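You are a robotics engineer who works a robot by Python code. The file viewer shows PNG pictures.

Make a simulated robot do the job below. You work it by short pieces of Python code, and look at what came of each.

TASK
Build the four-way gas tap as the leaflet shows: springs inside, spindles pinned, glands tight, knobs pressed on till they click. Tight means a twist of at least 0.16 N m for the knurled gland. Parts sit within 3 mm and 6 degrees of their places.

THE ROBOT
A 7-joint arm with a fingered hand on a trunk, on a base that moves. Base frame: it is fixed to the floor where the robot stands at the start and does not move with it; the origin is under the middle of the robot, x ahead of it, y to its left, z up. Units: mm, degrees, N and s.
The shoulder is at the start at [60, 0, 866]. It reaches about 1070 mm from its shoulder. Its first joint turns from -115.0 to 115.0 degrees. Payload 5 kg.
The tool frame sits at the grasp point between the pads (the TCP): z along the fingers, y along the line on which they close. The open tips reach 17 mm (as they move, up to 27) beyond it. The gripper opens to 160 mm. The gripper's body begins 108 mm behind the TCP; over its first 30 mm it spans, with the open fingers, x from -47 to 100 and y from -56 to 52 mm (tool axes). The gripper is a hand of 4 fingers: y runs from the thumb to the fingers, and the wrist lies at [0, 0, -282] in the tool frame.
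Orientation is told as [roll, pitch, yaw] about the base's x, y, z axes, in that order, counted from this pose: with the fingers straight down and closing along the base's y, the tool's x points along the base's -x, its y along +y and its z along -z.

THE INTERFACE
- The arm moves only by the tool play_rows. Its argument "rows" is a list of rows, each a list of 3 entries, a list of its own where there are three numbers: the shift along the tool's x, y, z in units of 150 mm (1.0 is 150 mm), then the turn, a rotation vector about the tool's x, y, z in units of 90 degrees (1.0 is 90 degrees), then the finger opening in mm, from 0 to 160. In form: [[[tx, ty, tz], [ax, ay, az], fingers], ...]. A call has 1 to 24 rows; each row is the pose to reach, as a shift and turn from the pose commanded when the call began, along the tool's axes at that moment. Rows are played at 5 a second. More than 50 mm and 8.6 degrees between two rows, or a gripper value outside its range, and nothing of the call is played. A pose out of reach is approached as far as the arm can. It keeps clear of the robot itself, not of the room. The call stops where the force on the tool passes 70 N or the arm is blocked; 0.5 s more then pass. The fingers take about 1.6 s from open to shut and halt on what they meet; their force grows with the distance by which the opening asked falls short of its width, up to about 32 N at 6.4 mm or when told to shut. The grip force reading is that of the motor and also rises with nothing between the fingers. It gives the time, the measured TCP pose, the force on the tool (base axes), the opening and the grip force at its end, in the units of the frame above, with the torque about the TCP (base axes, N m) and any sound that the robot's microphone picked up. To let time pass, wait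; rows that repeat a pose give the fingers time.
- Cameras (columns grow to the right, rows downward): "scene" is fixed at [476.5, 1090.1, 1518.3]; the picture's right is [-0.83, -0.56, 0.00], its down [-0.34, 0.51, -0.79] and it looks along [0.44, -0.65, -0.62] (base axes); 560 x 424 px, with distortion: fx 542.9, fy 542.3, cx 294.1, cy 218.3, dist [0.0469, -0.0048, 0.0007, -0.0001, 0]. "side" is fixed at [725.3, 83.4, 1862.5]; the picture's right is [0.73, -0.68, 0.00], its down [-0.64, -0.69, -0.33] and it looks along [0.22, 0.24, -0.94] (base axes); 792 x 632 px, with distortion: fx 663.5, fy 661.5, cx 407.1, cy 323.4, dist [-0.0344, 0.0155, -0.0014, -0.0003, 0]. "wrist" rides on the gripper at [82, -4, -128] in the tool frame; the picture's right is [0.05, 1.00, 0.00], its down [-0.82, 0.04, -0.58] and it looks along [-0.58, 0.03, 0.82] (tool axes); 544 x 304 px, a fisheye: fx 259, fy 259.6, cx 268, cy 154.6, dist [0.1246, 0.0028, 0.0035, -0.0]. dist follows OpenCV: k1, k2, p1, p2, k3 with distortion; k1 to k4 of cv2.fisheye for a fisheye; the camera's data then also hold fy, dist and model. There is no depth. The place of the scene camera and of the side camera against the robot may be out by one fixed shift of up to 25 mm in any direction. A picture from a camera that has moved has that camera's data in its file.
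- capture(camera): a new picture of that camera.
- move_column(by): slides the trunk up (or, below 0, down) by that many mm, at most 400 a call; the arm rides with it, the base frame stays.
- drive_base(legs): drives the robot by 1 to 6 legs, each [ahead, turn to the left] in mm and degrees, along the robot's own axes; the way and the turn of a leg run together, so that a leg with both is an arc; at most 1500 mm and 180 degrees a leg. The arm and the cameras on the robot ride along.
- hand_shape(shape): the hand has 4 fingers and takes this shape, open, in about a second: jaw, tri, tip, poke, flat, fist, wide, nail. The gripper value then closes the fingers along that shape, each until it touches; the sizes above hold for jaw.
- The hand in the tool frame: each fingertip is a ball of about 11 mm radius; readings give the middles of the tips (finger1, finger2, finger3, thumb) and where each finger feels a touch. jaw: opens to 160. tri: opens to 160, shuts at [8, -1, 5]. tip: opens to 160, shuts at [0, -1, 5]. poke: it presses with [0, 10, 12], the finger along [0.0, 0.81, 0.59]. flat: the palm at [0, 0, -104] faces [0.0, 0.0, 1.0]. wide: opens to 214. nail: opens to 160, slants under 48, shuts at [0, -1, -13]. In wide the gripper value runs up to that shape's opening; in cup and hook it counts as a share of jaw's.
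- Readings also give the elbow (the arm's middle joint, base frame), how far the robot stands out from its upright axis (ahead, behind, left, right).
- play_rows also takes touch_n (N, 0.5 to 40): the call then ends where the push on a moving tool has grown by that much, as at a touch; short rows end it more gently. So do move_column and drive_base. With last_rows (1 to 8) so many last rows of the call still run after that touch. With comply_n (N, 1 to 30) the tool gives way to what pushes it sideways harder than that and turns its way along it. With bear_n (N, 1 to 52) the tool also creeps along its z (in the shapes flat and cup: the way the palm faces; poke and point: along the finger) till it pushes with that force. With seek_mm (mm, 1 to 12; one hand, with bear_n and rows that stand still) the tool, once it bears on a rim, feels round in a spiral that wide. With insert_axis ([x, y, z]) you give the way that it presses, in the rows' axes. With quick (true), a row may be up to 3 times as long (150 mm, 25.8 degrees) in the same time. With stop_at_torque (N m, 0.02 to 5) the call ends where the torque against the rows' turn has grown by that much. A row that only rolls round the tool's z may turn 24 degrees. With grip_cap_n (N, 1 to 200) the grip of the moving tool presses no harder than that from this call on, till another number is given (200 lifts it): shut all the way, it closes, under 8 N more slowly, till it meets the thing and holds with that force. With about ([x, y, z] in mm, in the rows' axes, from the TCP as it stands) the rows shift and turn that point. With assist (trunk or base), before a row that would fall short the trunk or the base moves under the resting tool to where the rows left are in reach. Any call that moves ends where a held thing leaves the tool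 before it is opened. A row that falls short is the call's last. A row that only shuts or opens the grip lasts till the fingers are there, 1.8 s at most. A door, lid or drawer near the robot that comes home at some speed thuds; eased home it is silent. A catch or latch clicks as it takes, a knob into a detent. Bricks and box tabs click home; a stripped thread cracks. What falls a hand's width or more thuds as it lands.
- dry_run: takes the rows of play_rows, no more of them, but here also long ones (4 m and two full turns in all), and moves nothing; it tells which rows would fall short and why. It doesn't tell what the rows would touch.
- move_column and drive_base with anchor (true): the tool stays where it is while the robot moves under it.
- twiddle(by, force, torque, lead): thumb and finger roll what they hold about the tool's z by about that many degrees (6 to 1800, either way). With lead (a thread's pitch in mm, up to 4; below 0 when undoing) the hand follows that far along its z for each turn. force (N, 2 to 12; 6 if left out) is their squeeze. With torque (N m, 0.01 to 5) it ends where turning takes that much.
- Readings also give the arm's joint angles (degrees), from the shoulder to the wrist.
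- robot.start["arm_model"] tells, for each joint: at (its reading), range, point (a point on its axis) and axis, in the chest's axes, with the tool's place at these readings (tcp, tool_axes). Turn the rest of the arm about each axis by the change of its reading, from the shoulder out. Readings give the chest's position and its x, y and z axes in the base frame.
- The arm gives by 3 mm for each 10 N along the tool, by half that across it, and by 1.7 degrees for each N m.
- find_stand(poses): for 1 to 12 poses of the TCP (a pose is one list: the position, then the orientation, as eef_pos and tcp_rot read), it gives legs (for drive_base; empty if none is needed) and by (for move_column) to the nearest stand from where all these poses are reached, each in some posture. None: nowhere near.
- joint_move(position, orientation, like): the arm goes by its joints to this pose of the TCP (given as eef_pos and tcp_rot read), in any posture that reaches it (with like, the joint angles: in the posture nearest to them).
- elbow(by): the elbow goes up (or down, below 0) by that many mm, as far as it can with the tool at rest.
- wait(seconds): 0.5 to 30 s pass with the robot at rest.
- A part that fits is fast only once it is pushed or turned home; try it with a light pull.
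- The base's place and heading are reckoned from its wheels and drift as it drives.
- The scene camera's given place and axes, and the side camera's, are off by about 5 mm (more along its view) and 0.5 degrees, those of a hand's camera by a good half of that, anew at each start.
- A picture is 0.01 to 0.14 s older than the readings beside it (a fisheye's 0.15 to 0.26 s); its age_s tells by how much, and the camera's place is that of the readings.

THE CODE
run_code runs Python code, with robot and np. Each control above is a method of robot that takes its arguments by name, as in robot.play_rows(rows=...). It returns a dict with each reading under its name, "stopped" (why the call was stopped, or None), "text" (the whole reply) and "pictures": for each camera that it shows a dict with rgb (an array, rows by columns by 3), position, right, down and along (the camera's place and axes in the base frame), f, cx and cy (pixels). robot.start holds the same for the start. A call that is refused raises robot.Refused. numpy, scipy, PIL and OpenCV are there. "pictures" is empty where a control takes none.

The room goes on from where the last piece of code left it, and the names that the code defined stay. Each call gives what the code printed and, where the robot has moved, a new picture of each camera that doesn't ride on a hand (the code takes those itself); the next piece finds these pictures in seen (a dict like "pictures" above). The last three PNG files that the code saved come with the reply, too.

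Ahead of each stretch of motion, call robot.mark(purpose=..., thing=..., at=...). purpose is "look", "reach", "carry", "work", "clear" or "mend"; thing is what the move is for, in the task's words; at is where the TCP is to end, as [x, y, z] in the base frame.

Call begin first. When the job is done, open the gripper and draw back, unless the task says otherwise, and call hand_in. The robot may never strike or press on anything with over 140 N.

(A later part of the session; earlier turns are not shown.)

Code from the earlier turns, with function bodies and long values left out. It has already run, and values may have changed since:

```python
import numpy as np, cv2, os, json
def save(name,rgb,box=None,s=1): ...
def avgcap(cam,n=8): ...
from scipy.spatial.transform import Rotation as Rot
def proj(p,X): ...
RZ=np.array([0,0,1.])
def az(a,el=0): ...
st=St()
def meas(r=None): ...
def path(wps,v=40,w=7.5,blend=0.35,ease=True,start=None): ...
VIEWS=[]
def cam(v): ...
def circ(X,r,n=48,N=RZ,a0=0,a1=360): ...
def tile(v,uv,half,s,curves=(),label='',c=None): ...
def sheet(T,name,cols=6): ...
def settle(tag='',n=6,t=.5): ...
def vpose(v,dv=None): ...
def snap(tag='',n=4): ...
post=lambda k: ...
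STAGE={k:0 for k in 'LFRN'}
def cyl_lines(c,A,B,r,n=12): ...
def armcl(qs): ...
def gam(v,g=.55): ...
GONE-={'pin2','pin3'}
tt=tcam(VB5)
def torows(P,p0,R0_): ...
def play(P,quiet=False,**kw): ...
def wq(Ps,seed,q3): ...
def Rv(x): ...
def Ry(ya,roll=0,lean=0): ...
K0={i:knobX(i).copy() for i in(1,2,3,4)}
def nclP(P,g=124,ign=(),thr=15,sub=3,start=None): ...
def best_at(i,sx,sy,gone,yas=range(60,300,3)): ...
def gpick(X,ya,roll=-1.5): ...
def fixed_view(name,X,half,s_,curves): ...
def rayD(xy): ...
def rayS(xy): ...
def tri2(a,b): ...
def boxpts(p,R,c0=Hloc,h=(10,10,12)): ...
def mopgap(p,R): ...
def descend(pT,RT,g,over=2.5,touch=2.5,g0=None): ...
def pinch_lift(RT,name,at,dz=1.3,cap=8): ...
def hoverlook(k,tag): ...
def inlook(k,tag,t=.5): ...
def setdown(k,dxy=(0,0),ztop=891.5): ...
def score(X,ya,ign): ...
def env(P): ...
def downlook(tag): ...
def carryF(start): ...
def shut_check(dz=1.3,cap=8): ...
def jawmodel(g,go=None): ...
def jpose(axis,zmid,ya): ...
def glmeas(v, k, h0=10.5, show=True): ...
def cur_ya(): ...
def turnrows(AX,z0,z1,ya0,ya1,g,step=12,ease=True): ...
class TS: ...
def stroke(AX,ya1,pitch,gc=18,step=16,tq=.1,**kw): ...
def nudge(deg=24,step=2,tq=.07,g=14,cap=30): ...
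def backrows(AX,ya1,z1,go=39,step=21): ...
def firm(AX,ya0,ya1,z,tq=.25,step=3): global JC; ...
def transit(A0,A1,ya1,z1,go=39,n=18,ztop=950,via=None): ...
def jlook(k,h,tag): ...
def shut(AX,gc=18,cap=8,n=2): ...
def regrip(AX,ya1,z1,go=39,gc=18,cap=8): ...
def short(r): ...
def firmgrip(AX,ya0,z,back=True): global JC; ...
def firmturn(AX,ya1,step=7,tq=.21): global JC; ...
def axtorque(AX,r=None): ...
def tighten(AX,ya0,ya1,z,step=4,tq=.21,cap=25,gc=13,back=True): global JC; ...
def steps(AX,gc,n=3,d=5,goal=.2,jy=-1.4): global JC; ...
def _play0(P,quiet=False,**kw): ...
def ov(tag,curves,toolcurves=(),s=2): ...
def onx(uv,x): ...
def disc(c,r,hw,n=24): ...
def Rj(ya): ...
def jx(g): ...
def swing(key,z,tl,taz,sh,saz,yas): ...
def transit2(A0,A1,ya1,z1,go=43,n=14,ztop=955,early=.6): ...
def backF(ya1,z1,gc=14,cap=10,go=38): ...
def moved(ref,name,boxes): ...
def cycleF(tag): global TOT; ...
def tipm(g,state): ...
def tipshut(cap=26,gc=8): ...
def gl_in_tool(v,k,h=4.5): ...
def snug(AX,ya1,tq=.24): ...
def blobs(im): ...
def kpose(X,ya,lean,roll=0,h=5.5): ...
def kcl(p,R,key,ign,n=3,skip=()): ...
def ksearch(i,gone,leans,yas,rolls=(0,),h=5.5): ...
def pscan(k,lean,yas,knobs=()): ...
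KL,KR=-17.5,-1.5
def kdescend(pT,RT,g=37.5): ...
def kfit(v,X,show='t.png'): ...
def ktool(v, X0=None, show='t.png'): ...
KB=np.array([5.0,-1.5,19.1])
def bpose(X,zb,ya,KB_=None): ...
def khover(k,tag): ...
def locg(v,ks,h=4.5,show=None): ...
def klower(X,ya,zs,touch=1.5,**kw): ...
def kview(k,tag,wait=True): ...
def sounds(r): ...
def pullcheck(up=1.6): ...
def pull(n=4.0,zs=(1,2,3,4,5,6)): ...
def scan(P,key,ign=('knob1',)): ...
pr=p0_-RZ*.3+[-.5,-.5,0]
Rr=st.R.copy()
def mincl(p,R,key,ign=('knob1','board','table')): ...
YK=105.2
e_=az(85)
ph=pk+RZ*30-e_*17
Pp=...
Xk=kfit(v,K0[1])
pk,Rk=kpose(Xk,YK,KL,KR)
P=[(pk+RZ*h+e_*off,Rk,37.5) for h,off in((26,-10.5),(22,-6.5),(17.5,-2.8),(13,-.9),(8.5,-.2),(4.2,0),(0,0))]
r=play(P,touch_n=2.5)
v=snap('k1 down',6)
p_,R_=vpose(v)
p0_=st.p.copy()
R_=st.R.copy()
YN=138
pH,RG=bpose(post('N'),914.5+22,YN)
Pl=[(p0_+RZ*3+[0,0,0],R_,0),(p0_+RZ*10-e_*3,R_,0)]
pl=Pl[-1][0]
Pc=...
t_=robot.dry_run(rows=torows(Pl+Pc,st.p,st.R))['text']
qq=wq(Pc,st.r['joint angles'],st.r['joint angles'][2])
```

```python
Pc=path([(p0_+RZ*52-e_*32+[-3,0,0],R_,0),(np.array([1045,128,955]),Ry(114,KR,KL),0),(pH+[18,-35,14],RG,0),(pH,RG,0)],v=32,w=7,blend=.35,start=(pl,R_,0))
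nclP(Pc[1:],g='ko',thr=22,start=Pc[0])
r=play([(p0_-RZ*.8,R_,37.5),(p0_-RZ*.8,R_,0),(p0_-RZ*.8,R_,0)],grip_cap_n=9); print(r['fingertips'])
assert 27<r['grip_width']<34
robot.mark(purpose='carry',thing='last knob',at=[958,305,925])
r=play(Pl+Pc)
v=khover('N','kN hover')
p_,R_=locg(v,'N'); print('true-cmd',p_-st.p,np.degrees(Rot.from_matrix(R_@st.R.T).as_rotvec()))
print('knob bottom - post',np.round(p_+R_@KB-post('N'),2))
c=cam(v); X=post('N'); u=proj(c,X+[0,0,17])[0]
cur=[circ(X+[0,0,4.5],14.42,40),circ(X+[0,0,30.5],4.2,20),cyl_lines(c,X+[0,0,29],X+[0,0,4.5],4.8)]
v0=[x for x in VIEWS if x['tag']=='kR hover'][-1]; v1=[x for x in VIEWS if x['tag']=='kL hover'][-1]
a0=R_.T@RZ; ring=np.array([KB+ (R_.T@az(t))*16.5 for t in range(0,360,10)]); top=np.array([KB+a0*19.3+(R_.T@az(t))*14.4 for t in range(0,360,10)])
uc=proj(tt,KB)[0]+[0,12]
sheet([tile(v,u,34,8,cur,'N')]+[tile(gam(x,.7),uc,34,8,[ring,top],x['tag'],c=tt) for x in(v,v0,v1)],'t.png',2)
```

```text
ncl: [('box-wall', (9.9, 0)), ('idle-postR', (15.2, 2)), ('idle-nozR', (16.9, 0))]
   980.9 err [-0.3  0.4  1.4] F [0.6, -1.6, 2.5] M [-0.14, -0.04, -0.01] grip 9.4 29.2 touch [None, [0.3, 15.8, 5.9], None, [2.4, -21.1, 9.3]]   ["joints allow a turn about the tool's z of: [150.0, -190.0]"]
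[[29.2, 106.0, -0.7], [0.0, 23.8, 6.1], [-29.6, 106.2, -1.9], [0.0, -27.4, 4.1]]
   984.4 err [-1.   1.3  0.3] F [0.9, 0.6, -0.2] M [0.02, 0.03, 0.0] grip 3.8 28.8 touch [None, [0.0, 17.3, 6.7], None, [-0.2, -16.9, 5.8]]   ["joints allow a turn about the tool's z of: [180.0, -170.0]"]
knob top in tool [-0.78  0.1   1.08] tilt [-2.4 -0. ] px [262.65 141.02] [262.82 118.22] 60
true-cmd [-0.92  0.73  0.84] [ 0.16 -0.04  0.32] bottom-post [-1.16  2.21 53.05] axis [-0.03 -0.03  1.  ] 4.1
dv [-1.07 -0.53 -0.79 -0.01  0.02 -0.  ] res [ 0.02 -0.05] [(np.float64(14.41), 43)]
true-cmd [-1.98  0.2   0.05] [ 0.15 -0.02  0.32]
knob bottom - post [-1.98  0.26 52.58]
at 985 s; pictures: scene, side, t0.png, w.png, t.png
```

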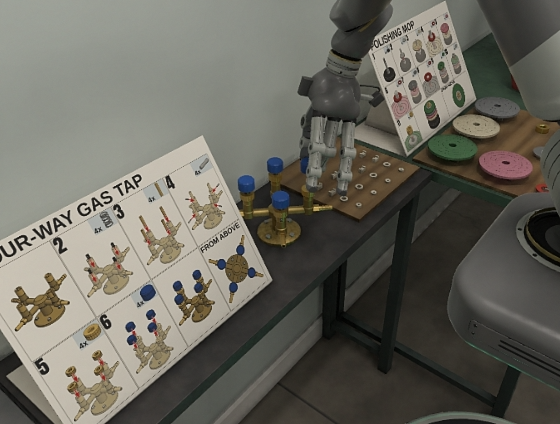

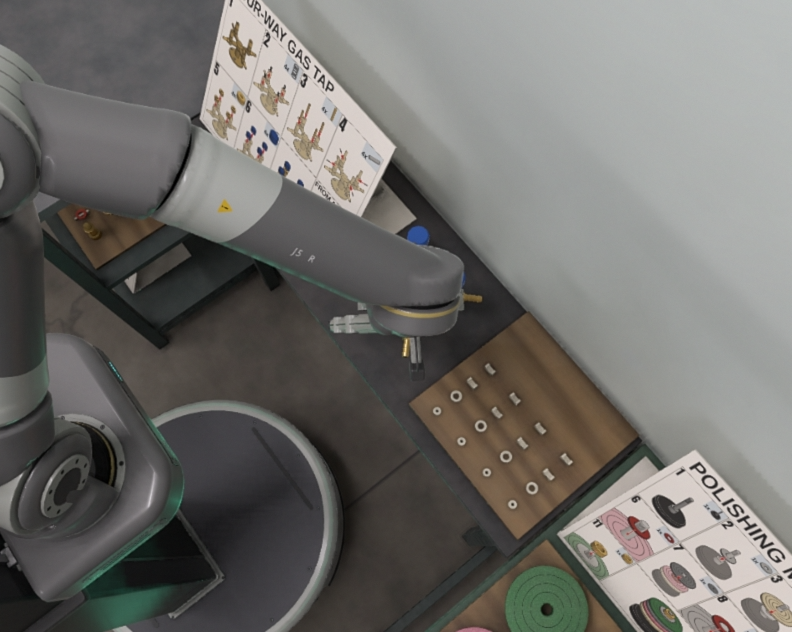

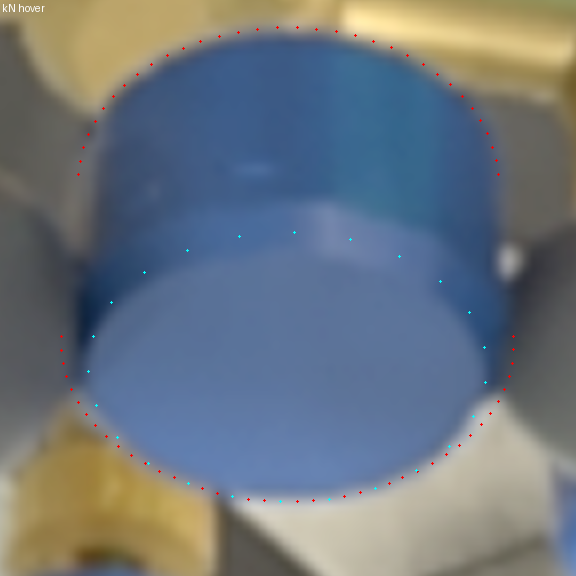

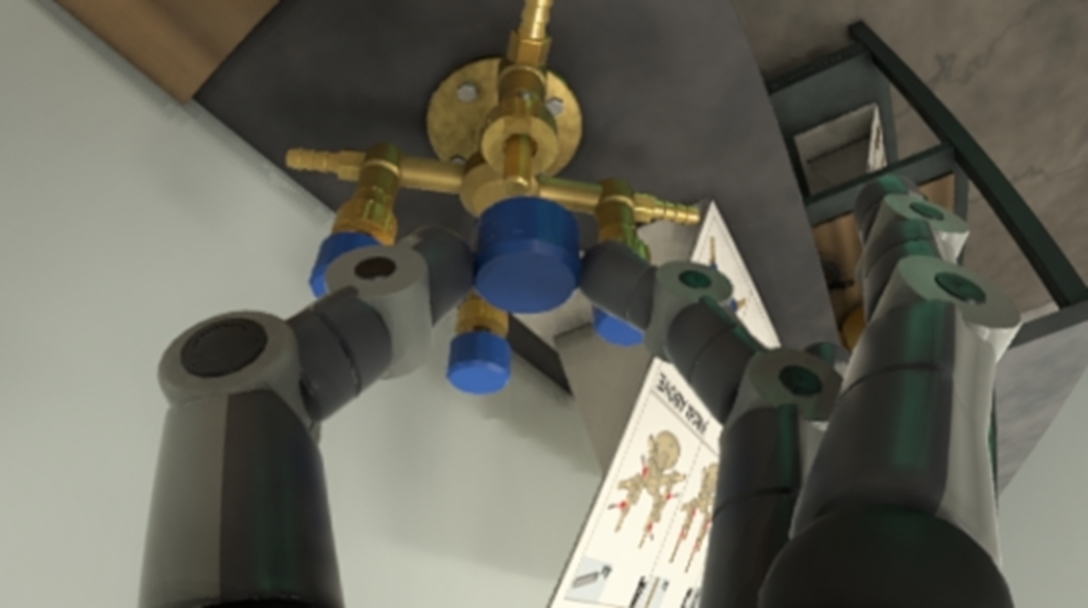

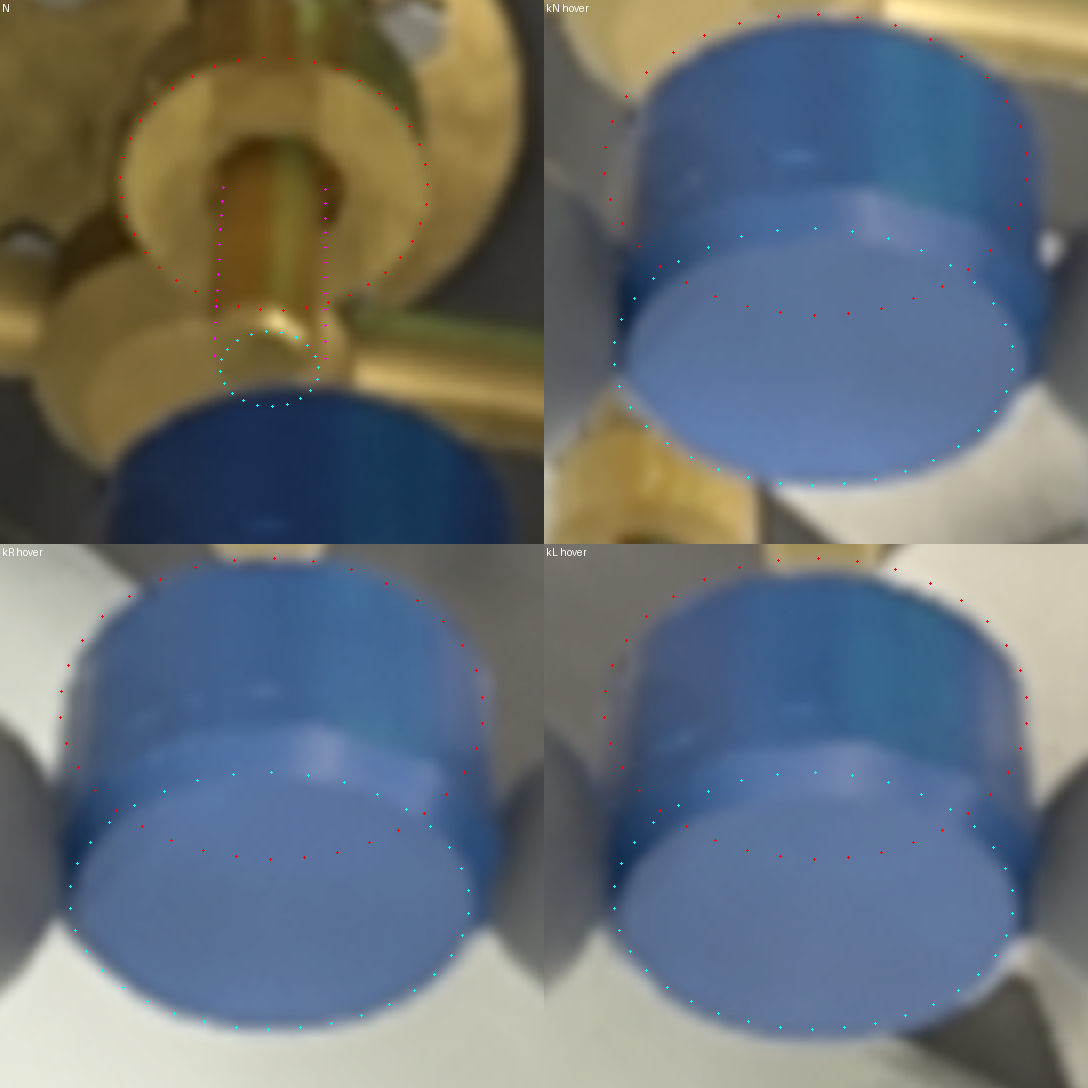

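```python
st.p=st.p+[-1.8,.3,.1]
X=post('N'); S1=X-1.25*az(YN)+1.1*az(YN+90); S2=X-1.1*az(YN)+1.2*az(YN+90)
zs=[17.5,13,9,5.5,3,1,-1,-3,-5,-7,-9,-10.5,-12,-13.5,-15,-16.5,-18]
P=[(*bpose(S1+(S2-S1)*np.clip((-z-3)/6,0,1),914.5+z,YN),0) for z in zs]
r=play(P,touch_n=2.0,grip_cap_n=18); print(sounds(r))
v=kview('N','kN touch')
```

```text
[resync] [-0.35  0.62  4.65]
   988.5 err [0. 0. 0.] F [-0.4, -1.3, 0.2] M [-0.01, -0.01, -0.03] grip 9.7 28.7 touch [None, [-0.1, 16.8, 6.5], None, [0.2, -17.4, 5.4]] stopped in row 16: the force on the tool changed by as much as was asked; the commanded pose now lies on the row's line, as far along as the tool got  ["joints allow a turn about the tool's z of: [180.0, -170.0]", 'heard: snap']
['heard: snap']
bottom-post [-0.43 -0.86 17.77] F [-0.72, -0.71, -0.13] 7.6 [None, [-0.3, 17.3, 6.3], None, [0.2, -17.3, 5.7]]
at 989 s; pictures: scene, side, t.png
```

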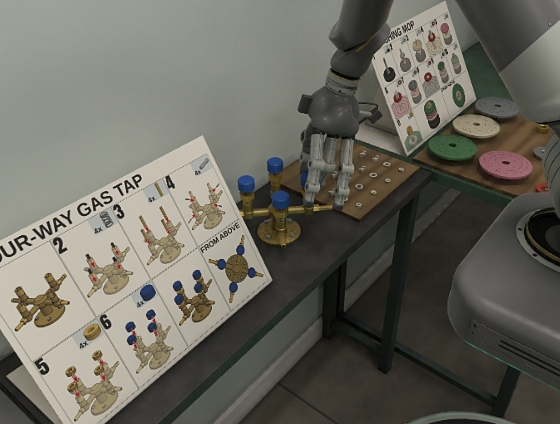

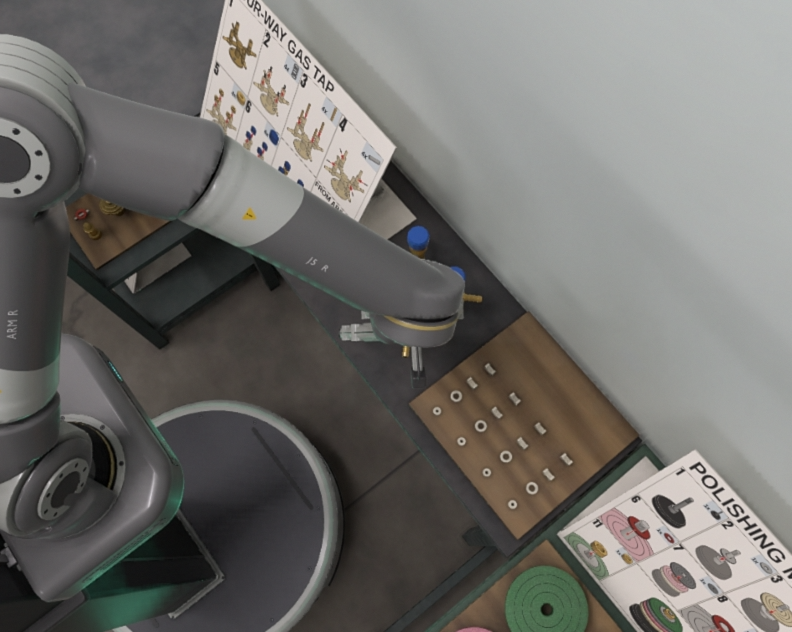

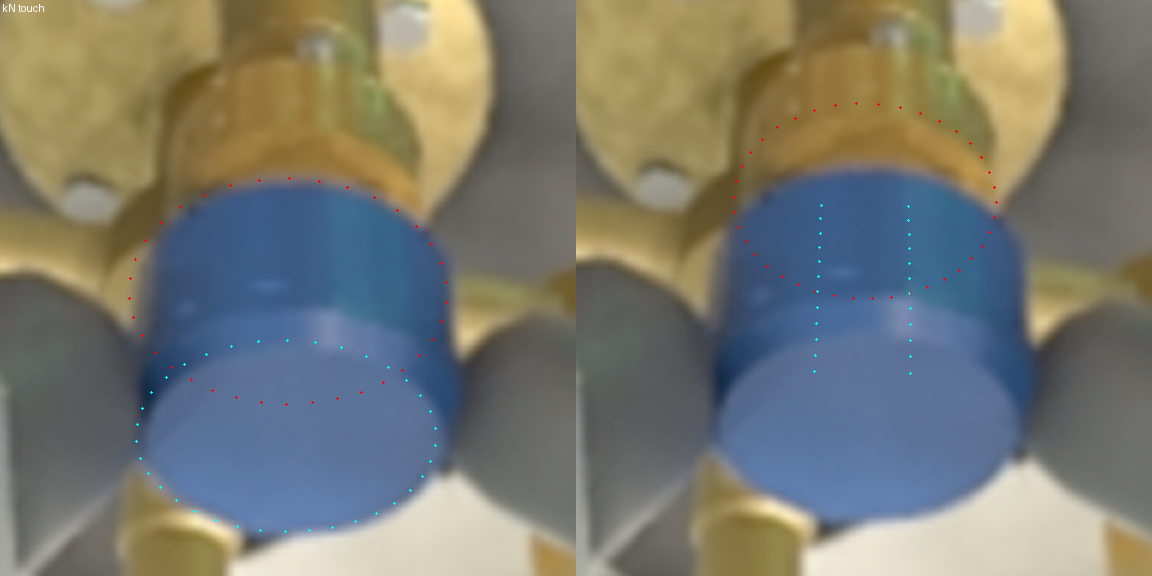

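```python
p0_=st.p.copy(); R_=st.R.copy(); pm0=meas()[0]
robot.mark(purpose='work',thing='last knob',at=(p0_+RZ*2.5).round(1).tolist())
r=play([(p0_+RZ*z,R_,0) for z in(1.2,2.4,2.4,2.4)],grip_cap_n=20); print(sounds(r),r.get('mean force'),np.round(meas()[0]-pm0,1))
v=kview('N','kN pull',wait=False)
STAGE['N']=3
```

```text
990.1 err [-0.2 -1.9 -1.7] F [-1.1, -0.6, -5.4] M [0.0, 0.02, 0.0] grip 20.3 28.5 touch [None, [0.5, 17.3, 5.7], None, [-1.0, -17.0, 5.2]]   ["joints allow a turn about the tool's z of: [180.0, -170.0]"]
[] [-0.49, -1.24, -5.64] [-0.3 -1.9  0.7]
bottom-post [ 0.1  -2.41 18.37] F [-0.49, -1.24, -5.64] 20.3 [None, [0.5, 17.3, 5.7], None, [-1.0, -17.0, 5.2]]
at 990 s; pictures: scene, side, t.png
```

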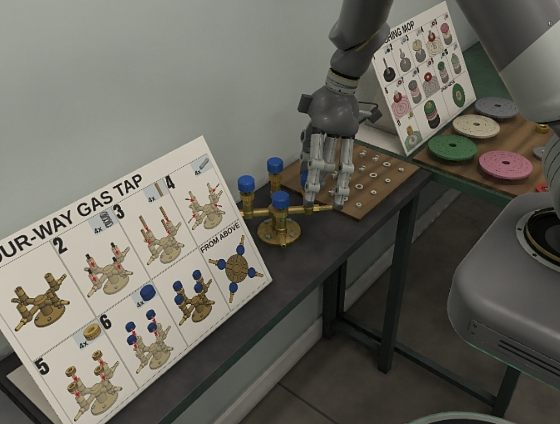

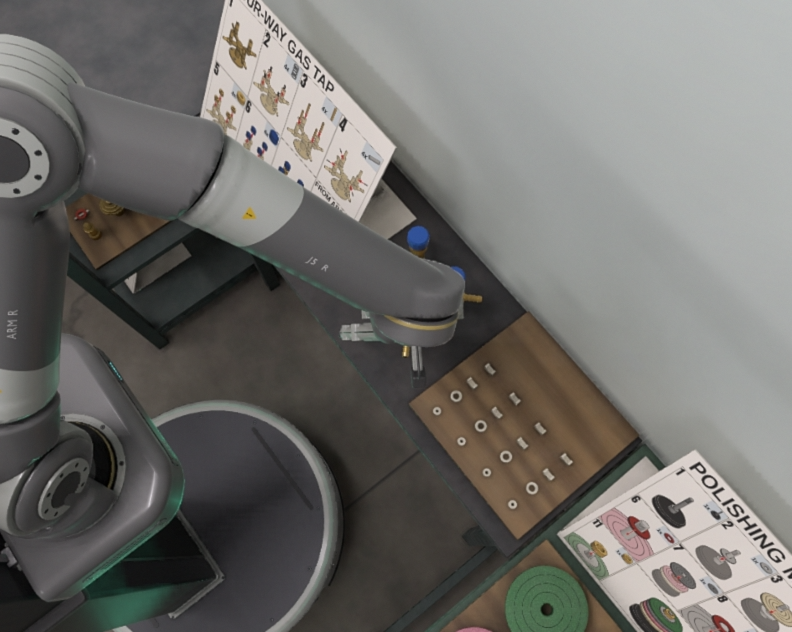

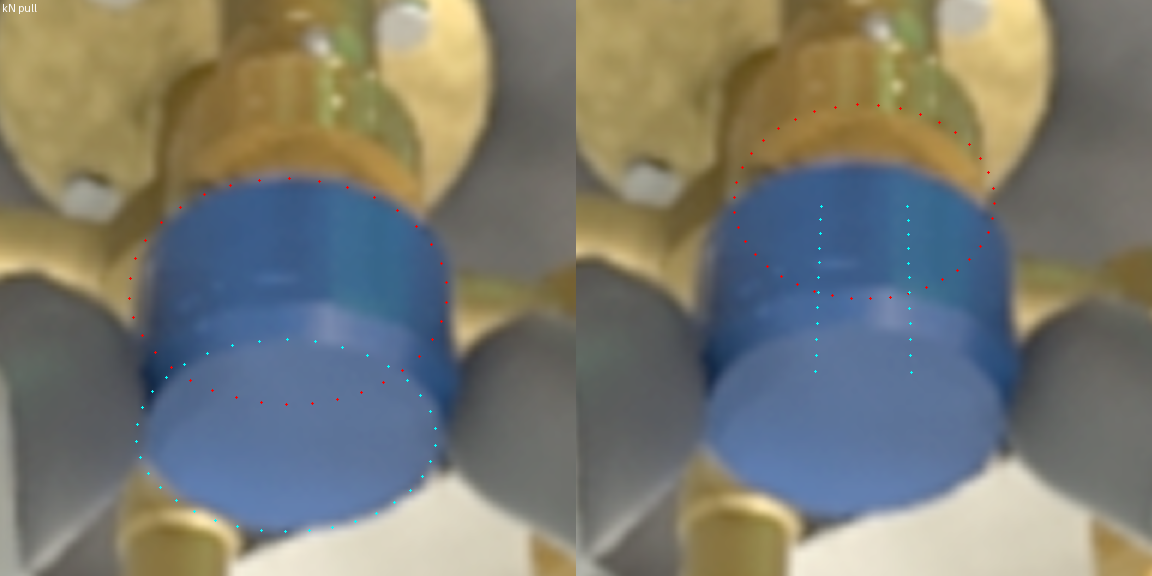

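```python
pr=p0_.copy(); Rr=st.R.copy(); pe=np.array([895.,238.,1020.])
Pp=path([(pr+RZ*50,Rr,42),(pe,Rr,130)],v=30,w=7,start=(pr,Rr,40))
nclP(Pp[1:],'ko',thr=25,start=Pp[0]); print([round(x[2]) for x in Pp],[round(x[0][2]) for x in Pp])
t_=robot.dry_run(rows=torows(Pp,st.p,st.R))['text']; print(t_); assert 'every row' in t_
robot.mark(purpose='clear',thing='finished gas tap',at=pe.tolist())
r=play([(pr,Rr,0),(pr,Rr,40)],grip_cap_n=200)
vN=snap('k1 released',6); save('t0.png',vN['rgb'],s=2)
assert r['finger_force']<1.5 and not r.get('touch')
r=play(Pp)
v=settle('final',12); save('w.png',v['rgb'],s=2); print(sounds(r))
```

```text
ncl: [('tipF-postN', (8.0, 0)), ('tipT-postN', (23.7, 0))]
[41, 43, 58, 82, 105, 122, 130] [935, 962, 980, 993, 1006, 1015, 1020]
every row is in reach
fingertips at the last pose, as now bent (base frame): [[806.0, 280.0, 1009.0], [878.0, 255.0, 1016.0], [843.0, 323.0, 1028.0], [915.0, 222.0, 1017.0]]
   991.8 err [-0.2 -1.7  0.6] F [-0.5, 0.0, 0.0] M [0.02, 0.01, 0.0] grip 0.1 38.4 touch None   ["joints allow a turn about the tool's z of: [180.0, -170.0]"]
   993.8 err [-1.5 -0.9  0.6] F [-0.7, 0.8, 0.1] M [-0.01, -0.01, -0.02] grip 0.0 119.7 touch None   ["joints allow a turn about the tool's z of: [180.0, -170.0]"]
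[]
at 994 s; pictures: scene, side, t0.png, w.png
```

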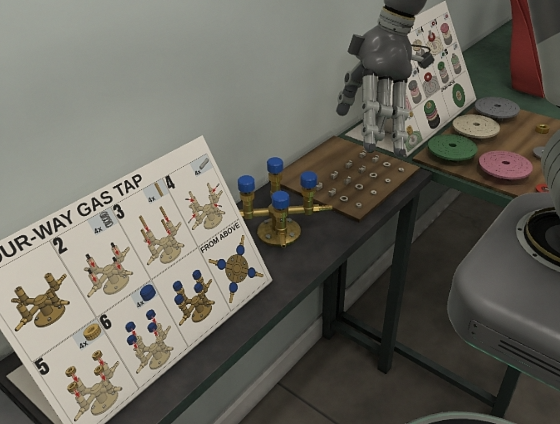

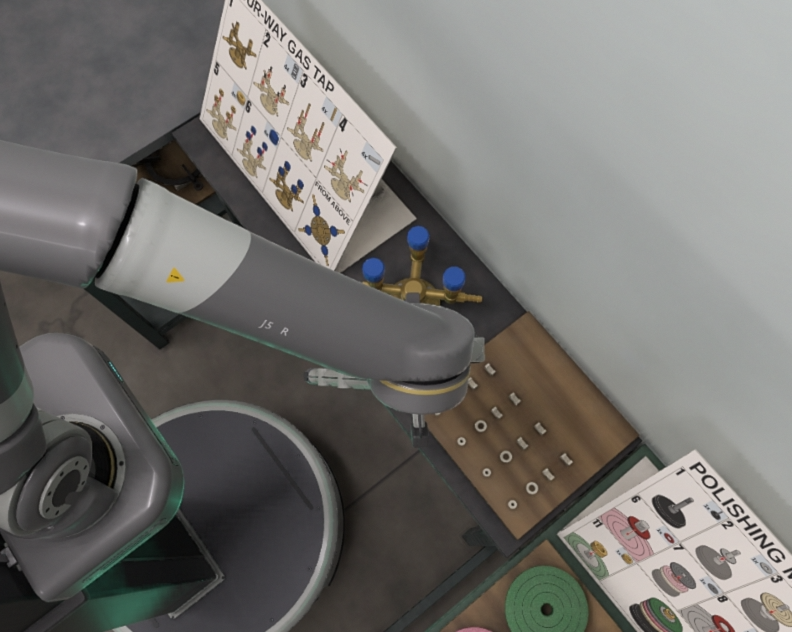

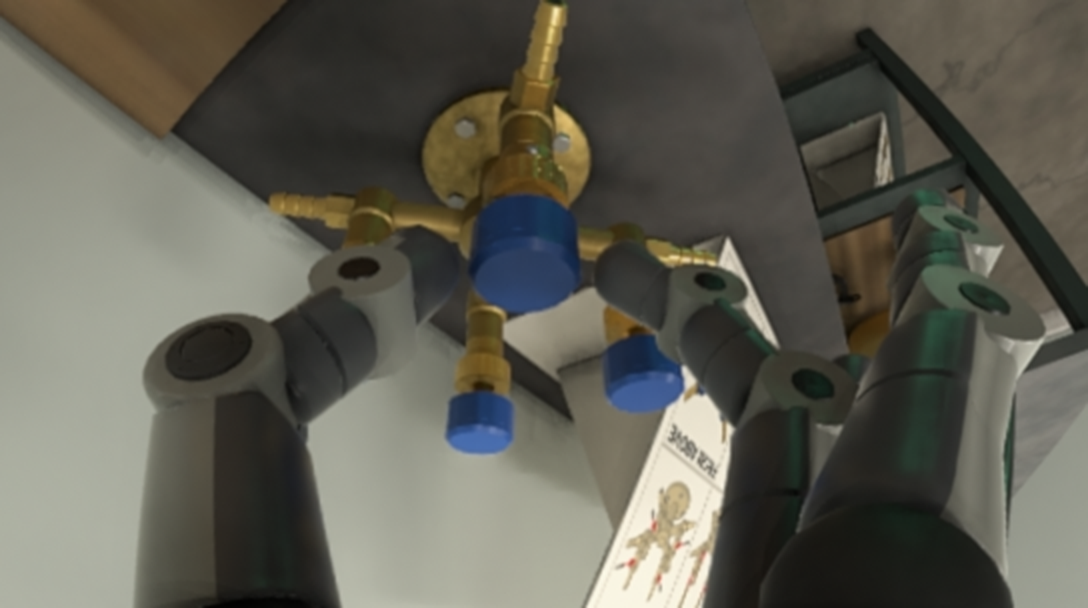

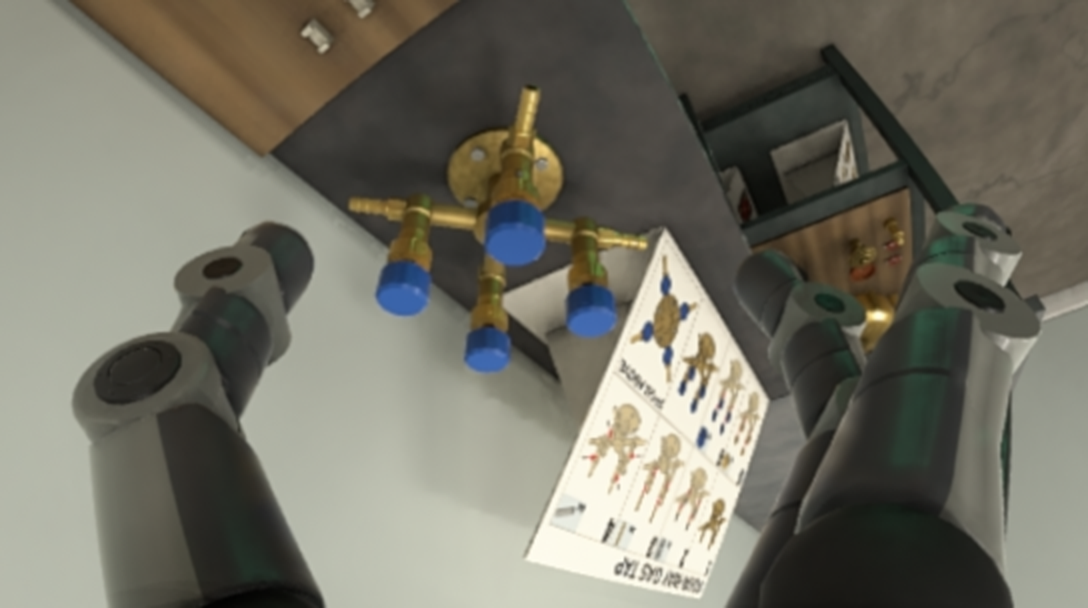

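```python
c=cam(v); T=[]
for k in 'RFNL':
    X=post(k)
    T.append(tile(gam(v,.8),proj(c,X+[0,0,10])[0],30,9,[circ(X+[0,0,37.3],14.4,24),circ(X+[0,0,18],16.5,24),circ(X+[0,0,4.5],14.42,24)],k))
sheet(T,'t.png',2)
sc=avgcap('scene',10); sd=avgcap('side',10)
from PIL import Image
def im(p): return Image.fromarray(np.clip(p['rgb'],0,255).astype(np.uint8))
a=im(sc).crop((225,145,345,255)).resize((960,880),Image.BICUBIC); a.save('t0.png')
s0=robot.start['pictures']
W=Image.new('RGB',(1584,632+424))
W.paste(im(s0['side']),(0,0)); W.paste(im(sd),(792,0)); W.paste(im(s0['scene']),(0,632)); W.paste(im(sc),(792,632)); W.save('w.png')
print(st.r['grip_width'],st.r['eef_pos'])
```

```text
128.5 [893.7, 237.2, 1020.5]
at 994 s; pictures: t.png, t0.png, w.png
```

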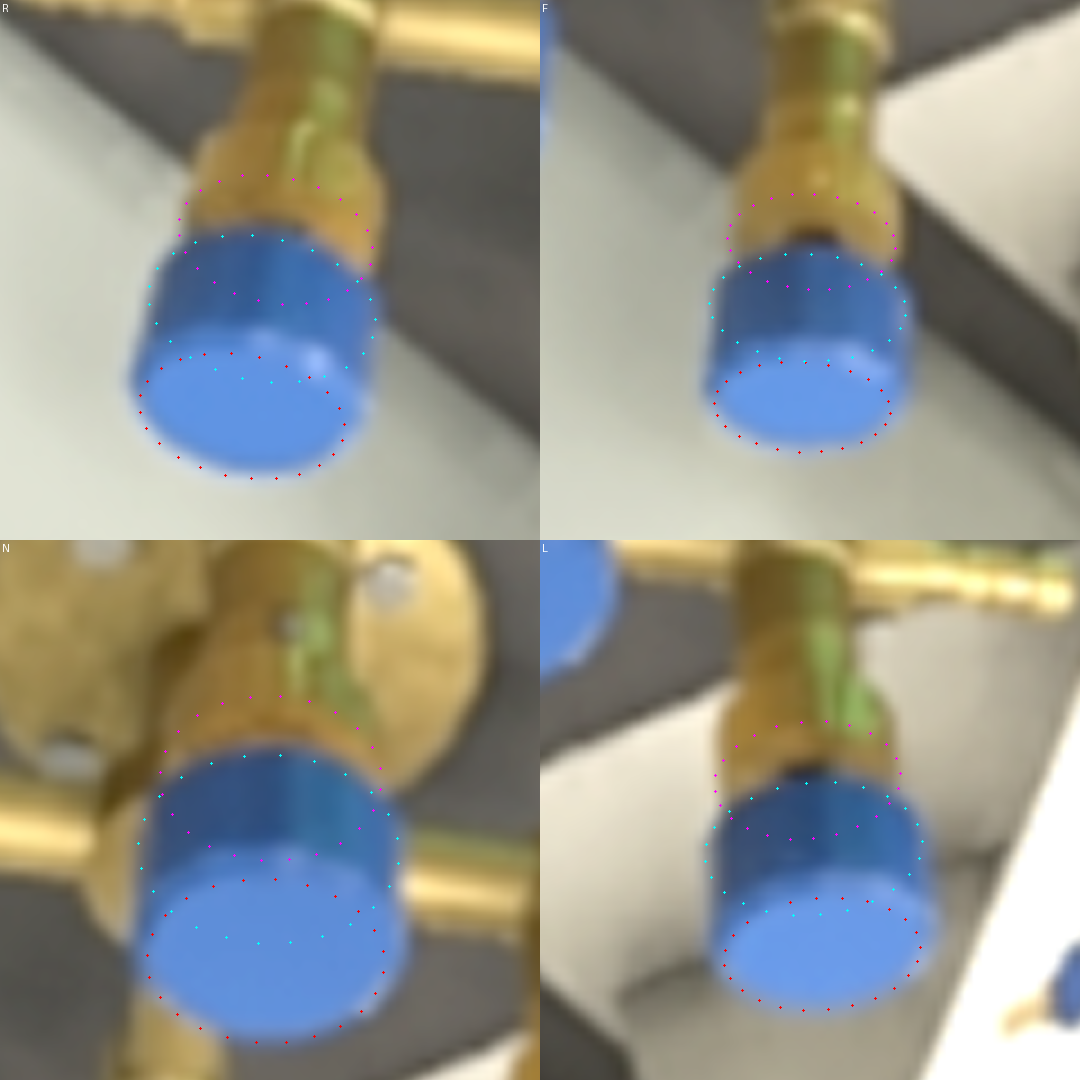

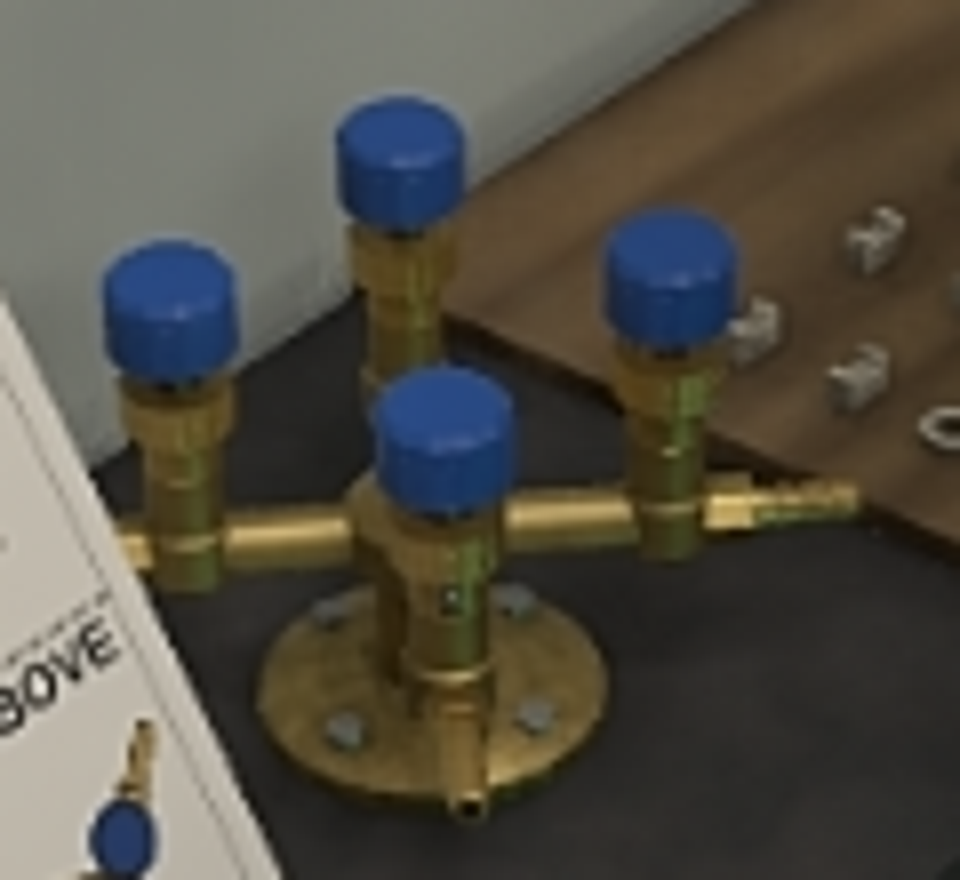

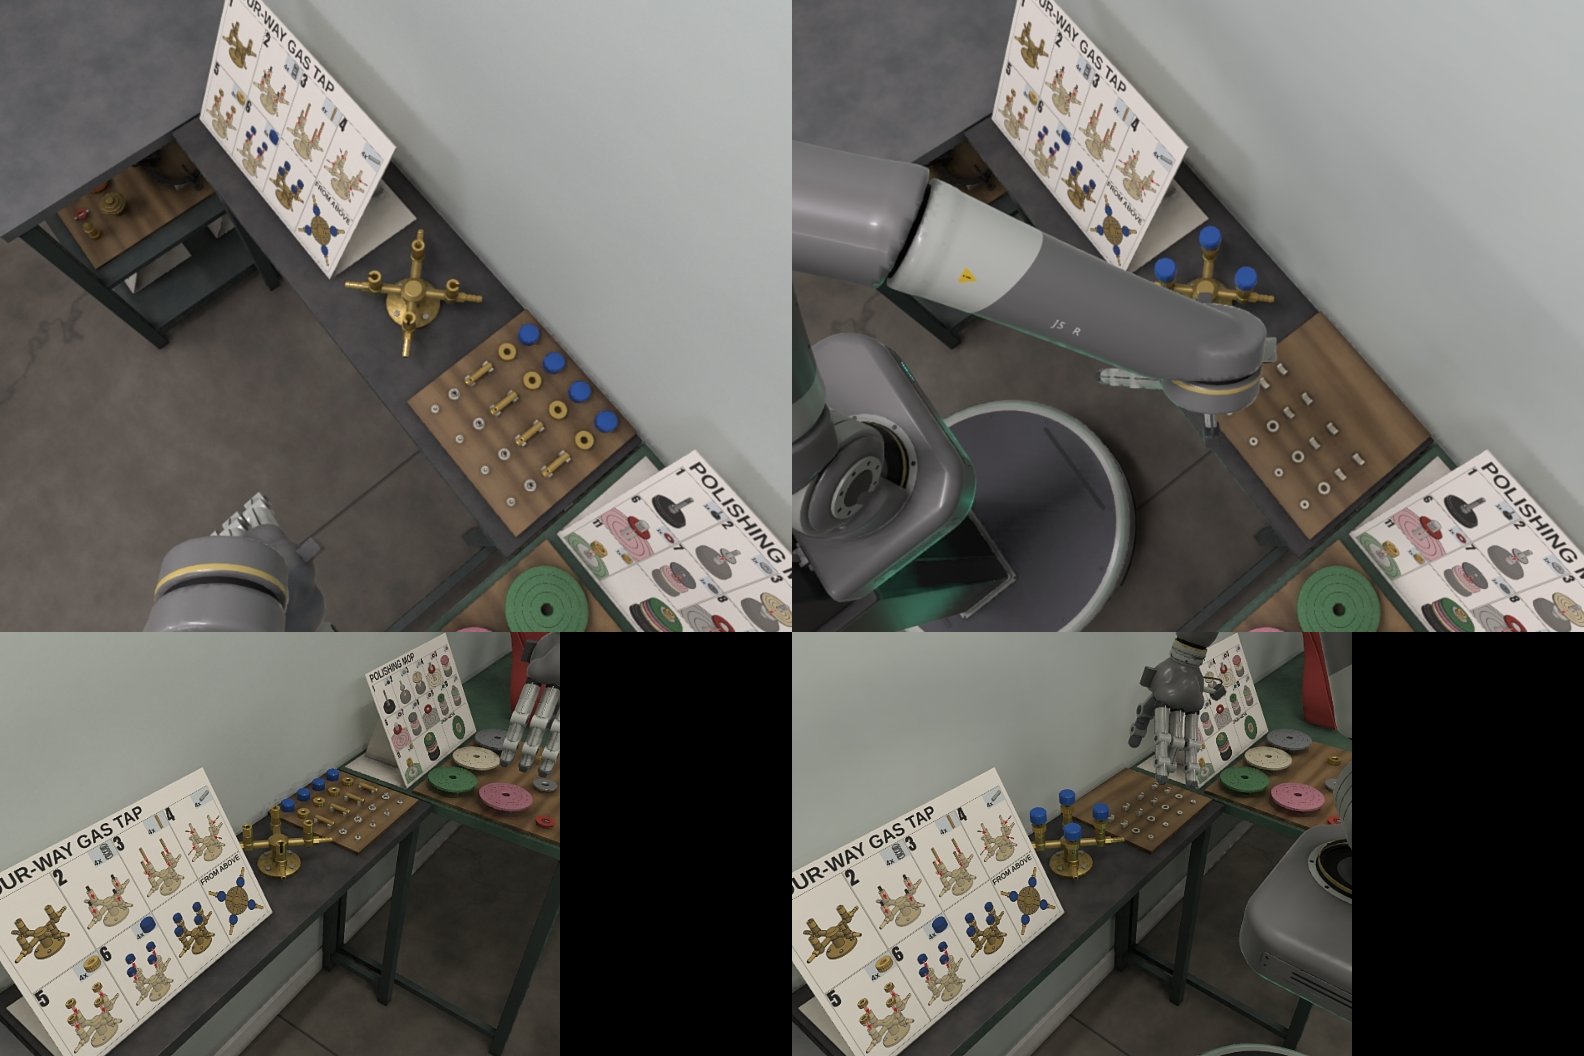

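Request:
hand_in()

```text
Handed in.
```

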